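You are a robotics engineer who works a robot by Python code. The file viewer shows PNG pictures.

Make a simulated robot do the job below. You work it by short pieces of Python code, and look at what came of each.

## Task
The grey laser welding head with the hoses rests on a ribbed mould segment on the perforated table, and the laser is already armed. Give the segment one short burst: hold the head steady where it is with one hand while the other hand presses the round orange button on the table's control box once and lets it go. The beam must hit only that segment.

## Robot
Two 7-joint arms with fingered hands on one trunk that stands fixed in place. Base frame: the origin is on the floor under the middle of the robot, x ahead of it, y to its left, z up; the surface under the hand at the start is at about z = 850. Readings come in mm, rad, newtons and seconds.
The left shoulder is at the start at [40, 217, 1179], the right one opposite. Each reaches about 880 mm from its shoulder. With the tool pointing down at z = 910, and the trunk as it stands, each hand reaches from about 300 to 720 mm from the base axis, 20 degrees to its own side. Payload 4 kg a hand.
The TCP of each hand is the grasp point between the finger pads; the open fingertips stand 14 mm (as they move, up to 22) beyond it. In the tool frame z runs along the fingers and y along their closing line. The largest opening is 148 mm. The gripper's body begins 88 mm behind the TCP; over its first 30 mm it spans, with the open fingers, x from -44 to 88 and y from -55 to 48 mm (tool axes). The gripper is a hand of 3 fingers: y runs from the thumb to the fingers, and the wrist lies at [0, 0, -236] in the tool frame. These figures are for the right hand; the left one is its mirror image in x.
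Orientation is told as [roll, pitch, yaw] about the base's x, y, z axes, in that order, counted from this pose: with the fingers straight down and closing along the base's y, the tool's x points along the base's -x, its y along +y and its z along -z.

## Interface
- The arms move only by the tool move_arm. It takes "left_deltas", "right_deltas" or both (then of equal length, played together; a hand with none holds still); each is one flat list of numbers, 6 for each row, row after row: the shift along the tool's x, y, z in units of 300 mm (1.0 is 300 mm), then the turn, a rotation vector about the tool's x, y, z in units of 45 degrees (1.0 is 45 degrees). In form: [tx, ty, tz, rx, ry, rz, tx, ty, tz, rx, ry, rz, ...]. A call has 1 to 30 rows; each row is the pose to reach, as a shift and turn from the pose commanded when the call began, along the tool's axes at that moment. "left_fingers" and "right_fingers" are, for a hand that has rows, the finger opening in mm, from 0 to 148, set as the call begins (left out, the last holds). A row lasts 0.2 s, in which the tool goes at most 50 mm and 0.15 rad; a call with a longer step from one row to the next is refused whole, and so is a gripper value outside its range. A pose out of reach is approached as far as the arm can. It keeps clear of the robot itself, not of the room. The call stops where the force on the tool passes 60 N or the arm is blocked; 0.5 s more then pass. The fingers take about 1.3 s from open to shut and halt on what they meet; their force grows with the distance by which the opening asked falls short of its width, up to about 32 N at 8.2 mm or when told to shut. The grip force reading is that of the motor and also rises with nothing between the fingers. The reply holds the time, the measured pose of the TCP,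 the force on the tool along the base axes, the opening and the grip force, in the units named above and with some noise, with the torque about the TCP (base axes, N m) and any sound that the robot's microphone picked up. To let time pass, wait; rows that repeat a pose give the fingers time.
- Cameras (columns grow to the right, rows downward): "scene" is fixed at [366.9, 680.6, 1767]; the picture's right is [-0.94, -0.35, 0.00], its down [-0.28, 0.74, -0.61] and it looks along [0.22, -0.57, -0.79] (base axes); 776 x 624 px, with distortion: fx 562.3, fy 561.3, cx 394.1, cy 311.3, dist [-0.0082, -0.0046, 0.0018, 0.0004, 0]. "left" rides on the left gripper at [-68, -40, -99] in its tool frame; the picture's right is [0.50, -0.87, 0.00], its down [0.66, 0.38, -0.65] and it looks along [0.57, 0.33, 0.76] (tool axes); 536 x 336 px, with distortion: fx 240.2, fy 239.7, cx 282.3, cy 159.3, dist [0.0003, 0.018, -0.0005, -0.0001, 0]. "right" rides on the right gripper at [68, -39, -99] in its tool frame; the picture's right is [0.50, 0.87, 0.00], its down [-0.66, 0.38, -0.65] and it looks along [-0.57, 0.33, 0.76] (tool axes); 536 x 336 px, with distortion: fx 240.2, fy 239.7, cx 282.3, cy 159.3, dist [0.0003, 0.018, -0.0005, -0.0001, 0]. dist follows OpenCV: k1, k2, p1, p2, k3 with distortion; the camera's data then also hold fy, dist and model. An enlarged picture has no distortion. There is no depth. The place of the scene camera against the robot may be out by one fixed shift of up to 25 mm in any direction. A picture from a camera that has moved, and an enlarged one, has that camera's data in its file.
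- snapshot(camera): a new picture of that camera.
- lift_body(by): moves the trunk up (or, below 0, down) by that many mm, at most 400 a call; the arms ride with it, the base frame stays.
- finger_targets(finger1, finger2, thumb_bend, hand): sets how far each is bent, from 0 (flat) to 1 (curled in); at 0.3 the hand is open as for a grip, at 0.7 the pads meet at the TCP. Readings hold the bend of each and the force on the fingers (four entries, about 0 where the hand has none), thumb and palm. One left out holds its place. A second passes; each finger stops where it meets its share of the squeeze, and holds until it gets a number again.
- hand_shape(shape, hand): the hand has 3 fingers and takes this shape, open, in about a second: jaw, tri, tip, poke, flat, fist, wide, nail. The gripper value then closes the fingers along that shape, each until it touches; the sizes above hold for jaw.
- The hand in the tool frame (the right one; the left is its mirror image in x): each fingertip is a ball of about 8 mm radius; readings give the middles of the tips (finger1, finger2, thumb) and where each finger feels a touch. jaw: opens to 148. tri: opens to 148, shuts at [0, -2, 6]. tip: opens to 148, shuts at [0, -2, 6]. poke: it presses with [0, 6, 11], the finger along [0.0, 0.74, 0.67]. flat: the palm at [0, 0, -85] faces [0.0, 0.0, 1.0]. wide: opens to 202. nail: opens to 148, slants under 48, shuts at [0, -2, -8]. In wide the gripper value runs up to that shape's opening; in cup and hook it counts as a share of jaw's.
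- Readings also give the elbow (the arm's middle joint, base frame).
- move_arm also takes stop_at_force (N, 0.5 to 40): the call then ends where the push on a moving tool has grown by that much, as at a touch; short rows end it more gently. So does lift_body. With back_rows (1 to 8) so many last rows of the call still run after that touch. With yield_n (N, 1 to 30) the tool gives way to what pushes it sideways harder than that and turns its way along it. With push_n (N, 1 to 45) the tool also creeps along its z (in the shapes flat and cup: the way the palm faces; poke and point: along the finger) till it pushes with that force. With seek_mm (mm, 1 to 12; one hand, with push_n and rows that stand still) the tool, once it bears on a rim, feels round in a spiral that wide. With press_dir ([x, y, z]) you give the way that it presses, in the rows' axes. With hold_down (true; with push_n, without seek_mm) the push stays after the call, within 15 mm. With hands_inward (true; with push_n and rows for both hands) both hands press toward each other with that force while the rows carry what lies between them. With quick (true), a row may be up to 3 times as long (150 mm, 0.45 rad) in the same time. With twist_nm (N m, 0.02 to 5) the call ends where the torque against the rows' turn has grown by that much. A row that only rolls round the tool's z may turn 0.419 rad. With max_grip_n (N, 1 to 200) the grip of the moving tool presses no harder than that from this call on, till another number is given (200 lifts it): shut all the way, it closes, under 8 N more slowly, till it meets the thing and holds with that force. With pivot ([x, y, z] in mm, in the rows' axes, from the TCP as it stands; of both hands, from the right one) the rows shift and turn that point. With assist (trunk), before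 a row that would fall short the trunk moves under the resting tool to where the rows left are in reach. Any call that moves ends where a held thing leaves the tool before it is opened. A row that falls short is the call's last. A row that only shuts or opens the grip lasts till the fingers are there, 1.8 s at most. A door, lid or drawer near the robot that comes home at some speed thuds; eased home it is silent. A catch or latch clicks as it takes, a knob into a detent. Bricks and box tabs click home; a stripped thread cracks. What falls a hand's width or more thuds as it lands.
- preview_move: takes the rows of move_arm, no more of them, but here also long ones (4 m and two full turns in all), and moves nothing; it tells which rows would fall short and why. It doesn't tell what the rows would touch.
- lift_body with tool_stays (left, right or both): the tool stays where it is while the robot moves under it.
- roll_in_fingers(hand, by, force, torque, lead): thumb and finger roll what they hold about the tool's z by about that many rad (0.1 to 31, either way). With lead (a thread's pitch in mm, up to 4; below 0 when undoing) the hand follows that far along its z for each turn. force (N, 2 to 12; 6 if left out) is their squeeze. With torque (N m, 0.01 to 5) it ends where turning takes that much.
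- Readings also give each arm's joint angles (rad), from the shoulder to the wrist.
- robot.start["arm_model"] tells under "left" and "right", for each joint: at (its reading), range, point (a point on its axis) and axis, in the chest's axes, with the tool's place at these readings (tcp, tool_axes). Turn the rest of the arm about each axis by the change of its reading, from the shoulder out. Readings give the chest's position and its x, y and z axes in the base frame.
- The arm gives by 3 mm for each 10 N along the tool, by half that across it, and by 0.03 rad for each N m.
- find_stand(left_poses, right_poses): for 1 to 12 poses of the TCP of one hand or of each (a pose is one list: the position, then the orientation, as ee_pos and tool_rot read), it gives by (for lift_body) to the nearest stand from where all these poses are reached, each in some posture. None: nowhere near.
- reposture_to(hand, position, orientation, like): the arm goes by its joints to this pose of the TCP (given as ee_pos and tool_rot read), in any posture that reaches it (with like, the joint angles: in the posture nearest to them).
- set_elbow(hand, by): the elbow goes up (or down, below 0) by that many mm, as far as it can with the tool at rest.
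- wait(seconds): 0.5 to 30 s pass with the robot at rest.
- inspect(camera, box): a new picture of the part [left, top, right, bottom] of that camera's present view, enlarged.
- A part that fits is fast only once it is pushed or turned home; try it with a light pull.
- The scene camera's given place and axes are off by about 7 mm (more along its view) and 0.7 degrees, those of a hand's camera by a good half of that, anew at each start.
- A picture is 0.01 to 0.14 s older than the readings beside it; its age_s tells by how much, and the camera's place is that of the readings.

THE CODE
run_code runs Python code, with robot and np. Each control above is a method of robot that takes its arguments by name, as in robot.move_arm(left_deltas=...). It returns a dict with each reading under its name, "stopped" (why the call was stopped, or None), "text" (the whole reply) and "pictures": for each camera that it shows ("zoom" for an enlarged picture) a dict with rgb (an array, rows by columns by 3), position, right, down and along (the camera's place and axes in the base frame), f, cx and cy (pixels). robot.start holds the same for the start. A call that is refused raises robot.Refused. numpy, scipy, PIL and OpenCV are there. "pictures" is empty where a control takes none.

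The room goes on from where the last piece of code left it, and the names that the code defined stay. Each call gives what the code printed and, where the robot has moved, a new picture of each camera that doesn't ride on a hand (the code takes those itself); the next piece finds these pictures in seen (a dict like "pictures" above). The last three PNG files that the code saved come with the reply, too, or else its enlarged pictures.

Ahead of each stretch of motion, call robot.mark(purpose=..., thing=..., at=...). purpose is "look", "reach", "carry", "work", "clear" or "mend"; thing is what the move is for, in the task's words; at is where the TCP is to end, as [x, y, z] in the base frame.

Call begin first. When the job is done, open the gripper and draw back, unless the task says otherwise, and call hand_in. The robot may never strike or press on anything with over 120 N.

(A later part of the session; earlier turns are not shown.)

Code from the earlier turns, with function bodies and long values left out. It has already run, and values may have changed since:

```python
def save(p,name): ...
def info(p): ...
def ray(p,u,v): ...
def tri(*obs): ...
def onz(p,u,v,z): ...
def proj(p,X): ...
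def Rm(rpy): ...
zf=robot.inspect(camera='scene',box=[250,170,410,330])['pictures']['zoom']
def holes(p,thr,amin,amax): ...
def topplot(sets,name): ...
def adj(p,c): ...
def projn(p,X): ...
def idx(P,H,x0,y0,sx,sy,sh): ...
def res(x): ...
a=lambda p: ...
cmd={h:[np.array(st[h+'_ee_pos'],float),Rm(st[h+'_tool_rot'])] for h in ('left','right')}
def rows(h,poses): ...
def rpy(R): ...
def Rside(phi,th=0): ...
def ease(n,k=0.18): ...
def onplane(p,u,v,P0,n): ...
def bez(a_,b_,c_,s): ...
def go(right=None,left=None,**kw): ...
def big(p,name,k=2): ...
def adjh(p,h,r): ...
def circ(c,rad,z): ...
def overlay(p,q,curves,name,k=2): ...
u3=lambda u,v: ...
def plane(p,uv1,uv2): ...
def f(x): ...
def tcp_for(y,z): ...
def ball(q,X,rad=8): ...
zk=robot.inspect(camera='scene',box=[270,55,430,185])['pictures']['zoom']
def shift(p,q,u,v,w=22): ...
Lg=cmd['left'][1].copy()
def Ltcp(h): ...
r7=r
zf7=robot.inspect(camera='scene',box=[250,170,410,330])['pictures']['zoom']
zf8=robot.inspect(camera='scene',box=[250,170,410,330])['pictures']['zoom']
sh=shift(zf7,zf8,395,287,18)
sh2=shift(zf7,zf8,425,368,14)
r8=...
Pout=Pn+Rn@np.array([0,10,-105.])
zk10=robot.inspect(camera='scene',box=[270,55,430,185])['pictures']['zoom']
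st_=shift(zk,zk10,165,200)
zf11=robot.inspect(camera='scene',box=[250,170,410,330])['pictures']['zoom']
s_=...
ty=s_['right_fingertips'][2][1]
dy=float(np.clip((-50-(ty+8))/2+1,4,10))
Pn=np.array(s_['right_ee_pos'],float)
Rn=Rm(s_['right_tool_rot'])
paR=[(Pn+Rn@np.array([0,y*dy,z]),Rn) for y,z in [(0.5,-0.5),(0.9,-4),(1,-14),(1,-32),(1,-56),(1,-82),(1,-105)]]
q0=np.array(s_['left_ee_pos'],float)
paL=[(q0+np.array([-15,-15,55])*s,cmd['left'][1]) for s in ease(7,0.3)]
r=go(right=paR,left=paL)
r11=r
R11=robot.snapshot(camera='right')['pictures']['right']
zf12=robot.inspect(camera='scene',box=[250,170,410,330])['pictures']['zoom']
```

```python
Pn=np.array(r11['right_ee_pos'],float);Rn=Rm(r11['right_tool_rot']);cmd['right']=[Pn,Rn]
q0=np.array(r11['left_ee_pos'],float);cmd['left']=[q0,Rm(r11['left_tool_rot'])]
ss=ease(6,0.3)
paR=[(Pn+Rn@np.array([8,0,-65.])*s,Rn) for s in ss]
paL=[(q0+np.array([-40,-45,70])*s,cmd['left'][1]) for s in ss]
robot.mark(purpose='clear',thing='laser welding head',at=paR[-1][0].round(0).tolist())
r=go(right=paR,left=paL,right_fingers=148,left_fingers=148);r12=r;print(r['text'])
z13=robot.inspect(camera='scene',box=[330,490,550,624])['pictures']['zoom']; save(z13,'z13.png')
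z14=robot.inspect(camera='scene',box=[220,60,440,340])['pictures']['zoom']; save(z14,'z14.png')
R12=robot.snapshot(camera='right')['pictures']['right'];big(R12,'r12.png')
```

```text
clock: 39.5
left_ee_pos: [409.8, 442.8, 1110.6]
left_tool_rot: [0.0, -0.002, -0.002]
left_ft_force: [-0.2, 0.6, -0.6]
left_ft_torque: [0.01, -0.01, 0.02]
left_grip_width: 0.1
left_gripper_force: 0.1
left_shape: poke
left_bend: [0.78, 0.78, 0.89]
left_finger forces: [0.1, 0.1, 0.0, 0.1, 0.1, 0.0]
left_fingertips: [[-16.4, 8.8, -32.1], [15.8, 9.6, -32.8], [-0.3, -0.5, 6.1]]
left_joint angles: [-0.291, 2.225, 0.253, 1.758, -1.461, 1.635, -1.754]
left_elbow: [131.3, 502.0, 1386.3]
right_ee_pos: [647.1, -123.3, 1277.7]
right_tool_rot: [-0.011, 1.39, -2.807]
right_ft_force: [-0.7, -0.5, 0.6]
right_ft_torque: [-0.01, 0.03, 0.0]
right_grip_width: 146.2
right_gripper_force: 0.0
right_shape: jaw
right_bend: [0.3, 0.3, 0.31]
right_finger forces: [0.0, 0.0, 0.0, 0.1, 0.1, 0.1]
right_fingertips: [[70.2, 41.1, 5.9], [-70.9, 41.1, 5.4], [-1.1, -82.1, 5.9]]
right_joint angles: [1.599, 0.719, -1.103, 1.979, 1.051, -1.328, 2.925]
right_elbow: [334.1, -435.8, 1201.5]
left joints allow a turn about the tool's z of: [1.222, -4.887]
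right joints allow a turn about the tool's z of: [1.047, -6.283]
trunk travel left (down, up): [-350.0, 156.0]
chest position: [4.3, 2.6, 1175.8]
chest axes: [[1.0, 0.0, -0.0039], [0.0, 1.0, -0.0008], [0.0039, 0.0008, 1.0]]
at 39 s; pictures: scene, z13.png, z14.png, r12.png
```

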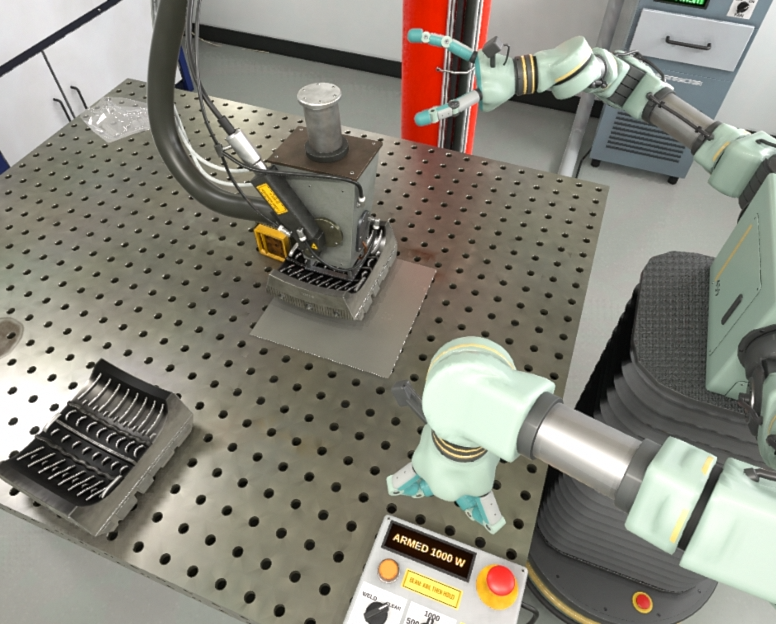

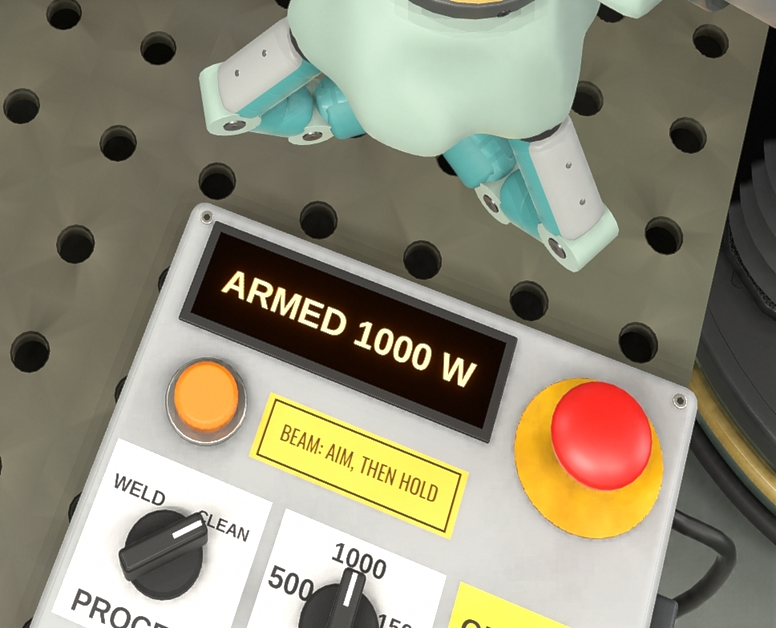

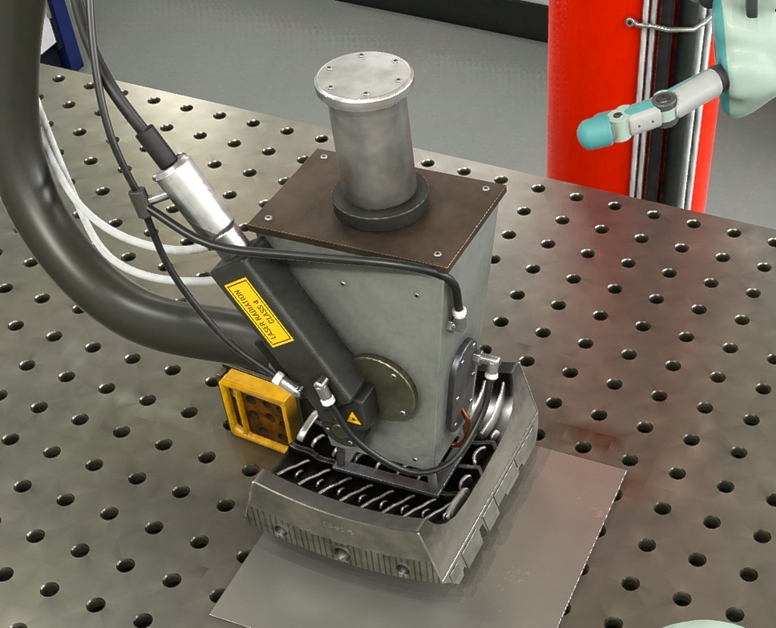

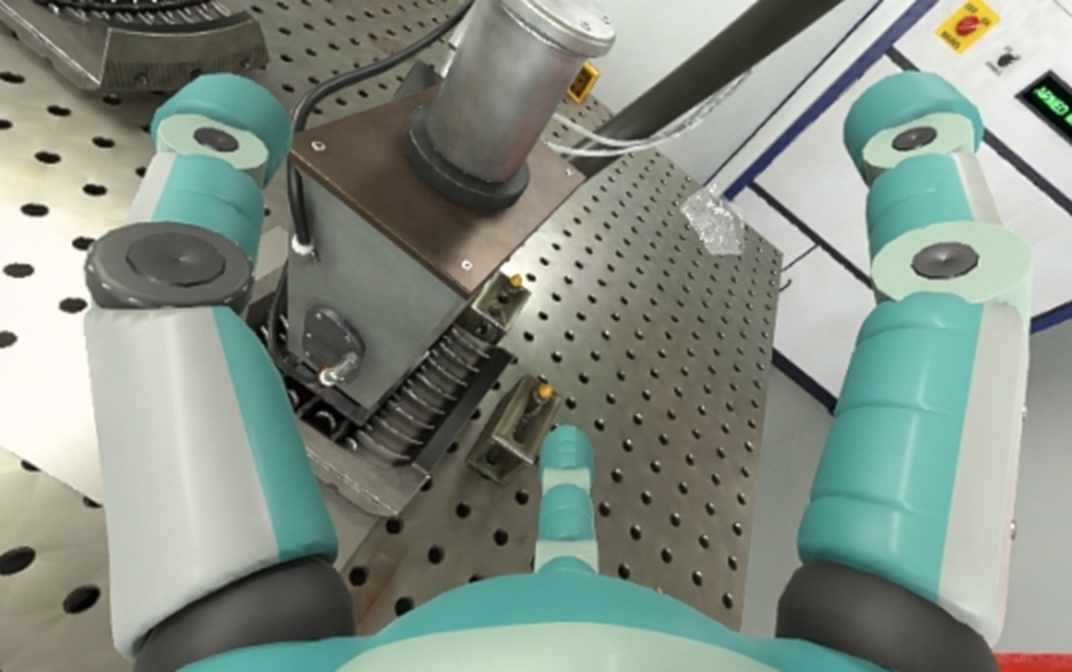

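```python
robot.mark(purpose='clear',thing='round orange button',at=[round(v) for v in r12['left_ee_pos']])
r=robot.hand_shape(shape='jaw',hand='left');print(r['left_grip_width'],r['right_grip_width'],r['stopped'])
zf13=robot.inspect(camera='scene',box=[250,170,410,330])['pictures']['zoom']
print('foot vs start',shift(zf,zf13,415,364,14),'segment',shift(zf,zf13,303,537))
```

```text
145.5 146.2 None
foot vs start (21, 8, 0.93) segment (3, 2, 0.97)
at 40 s; pictures: scene, 082_zoom.png
```

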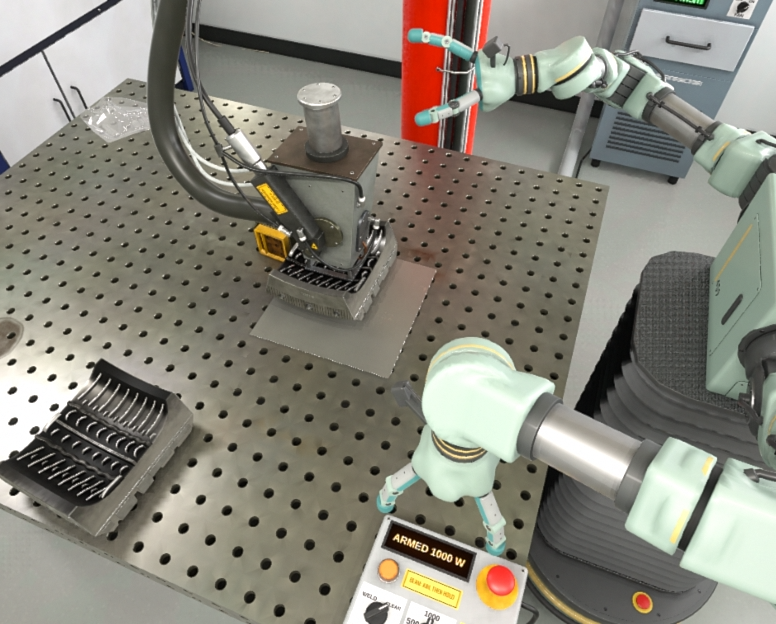

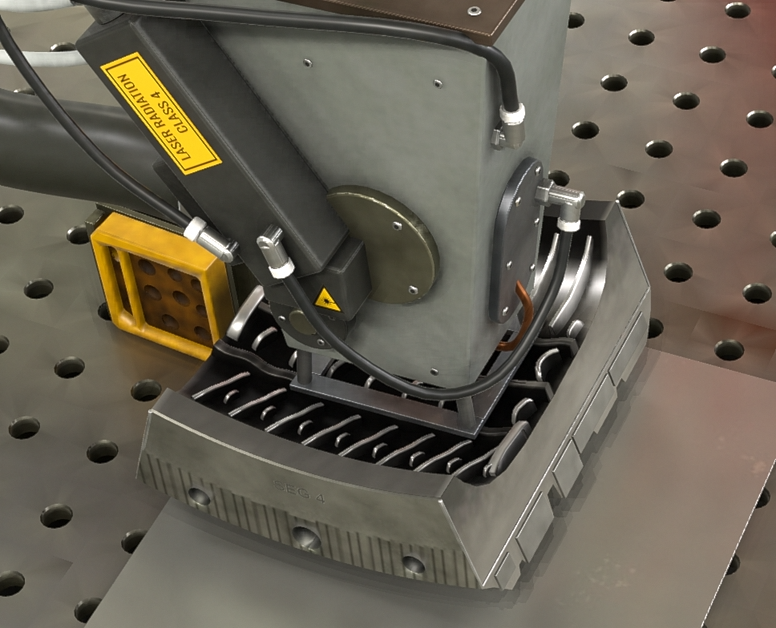

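Request:
hand_in()

```text
Handed in.
```

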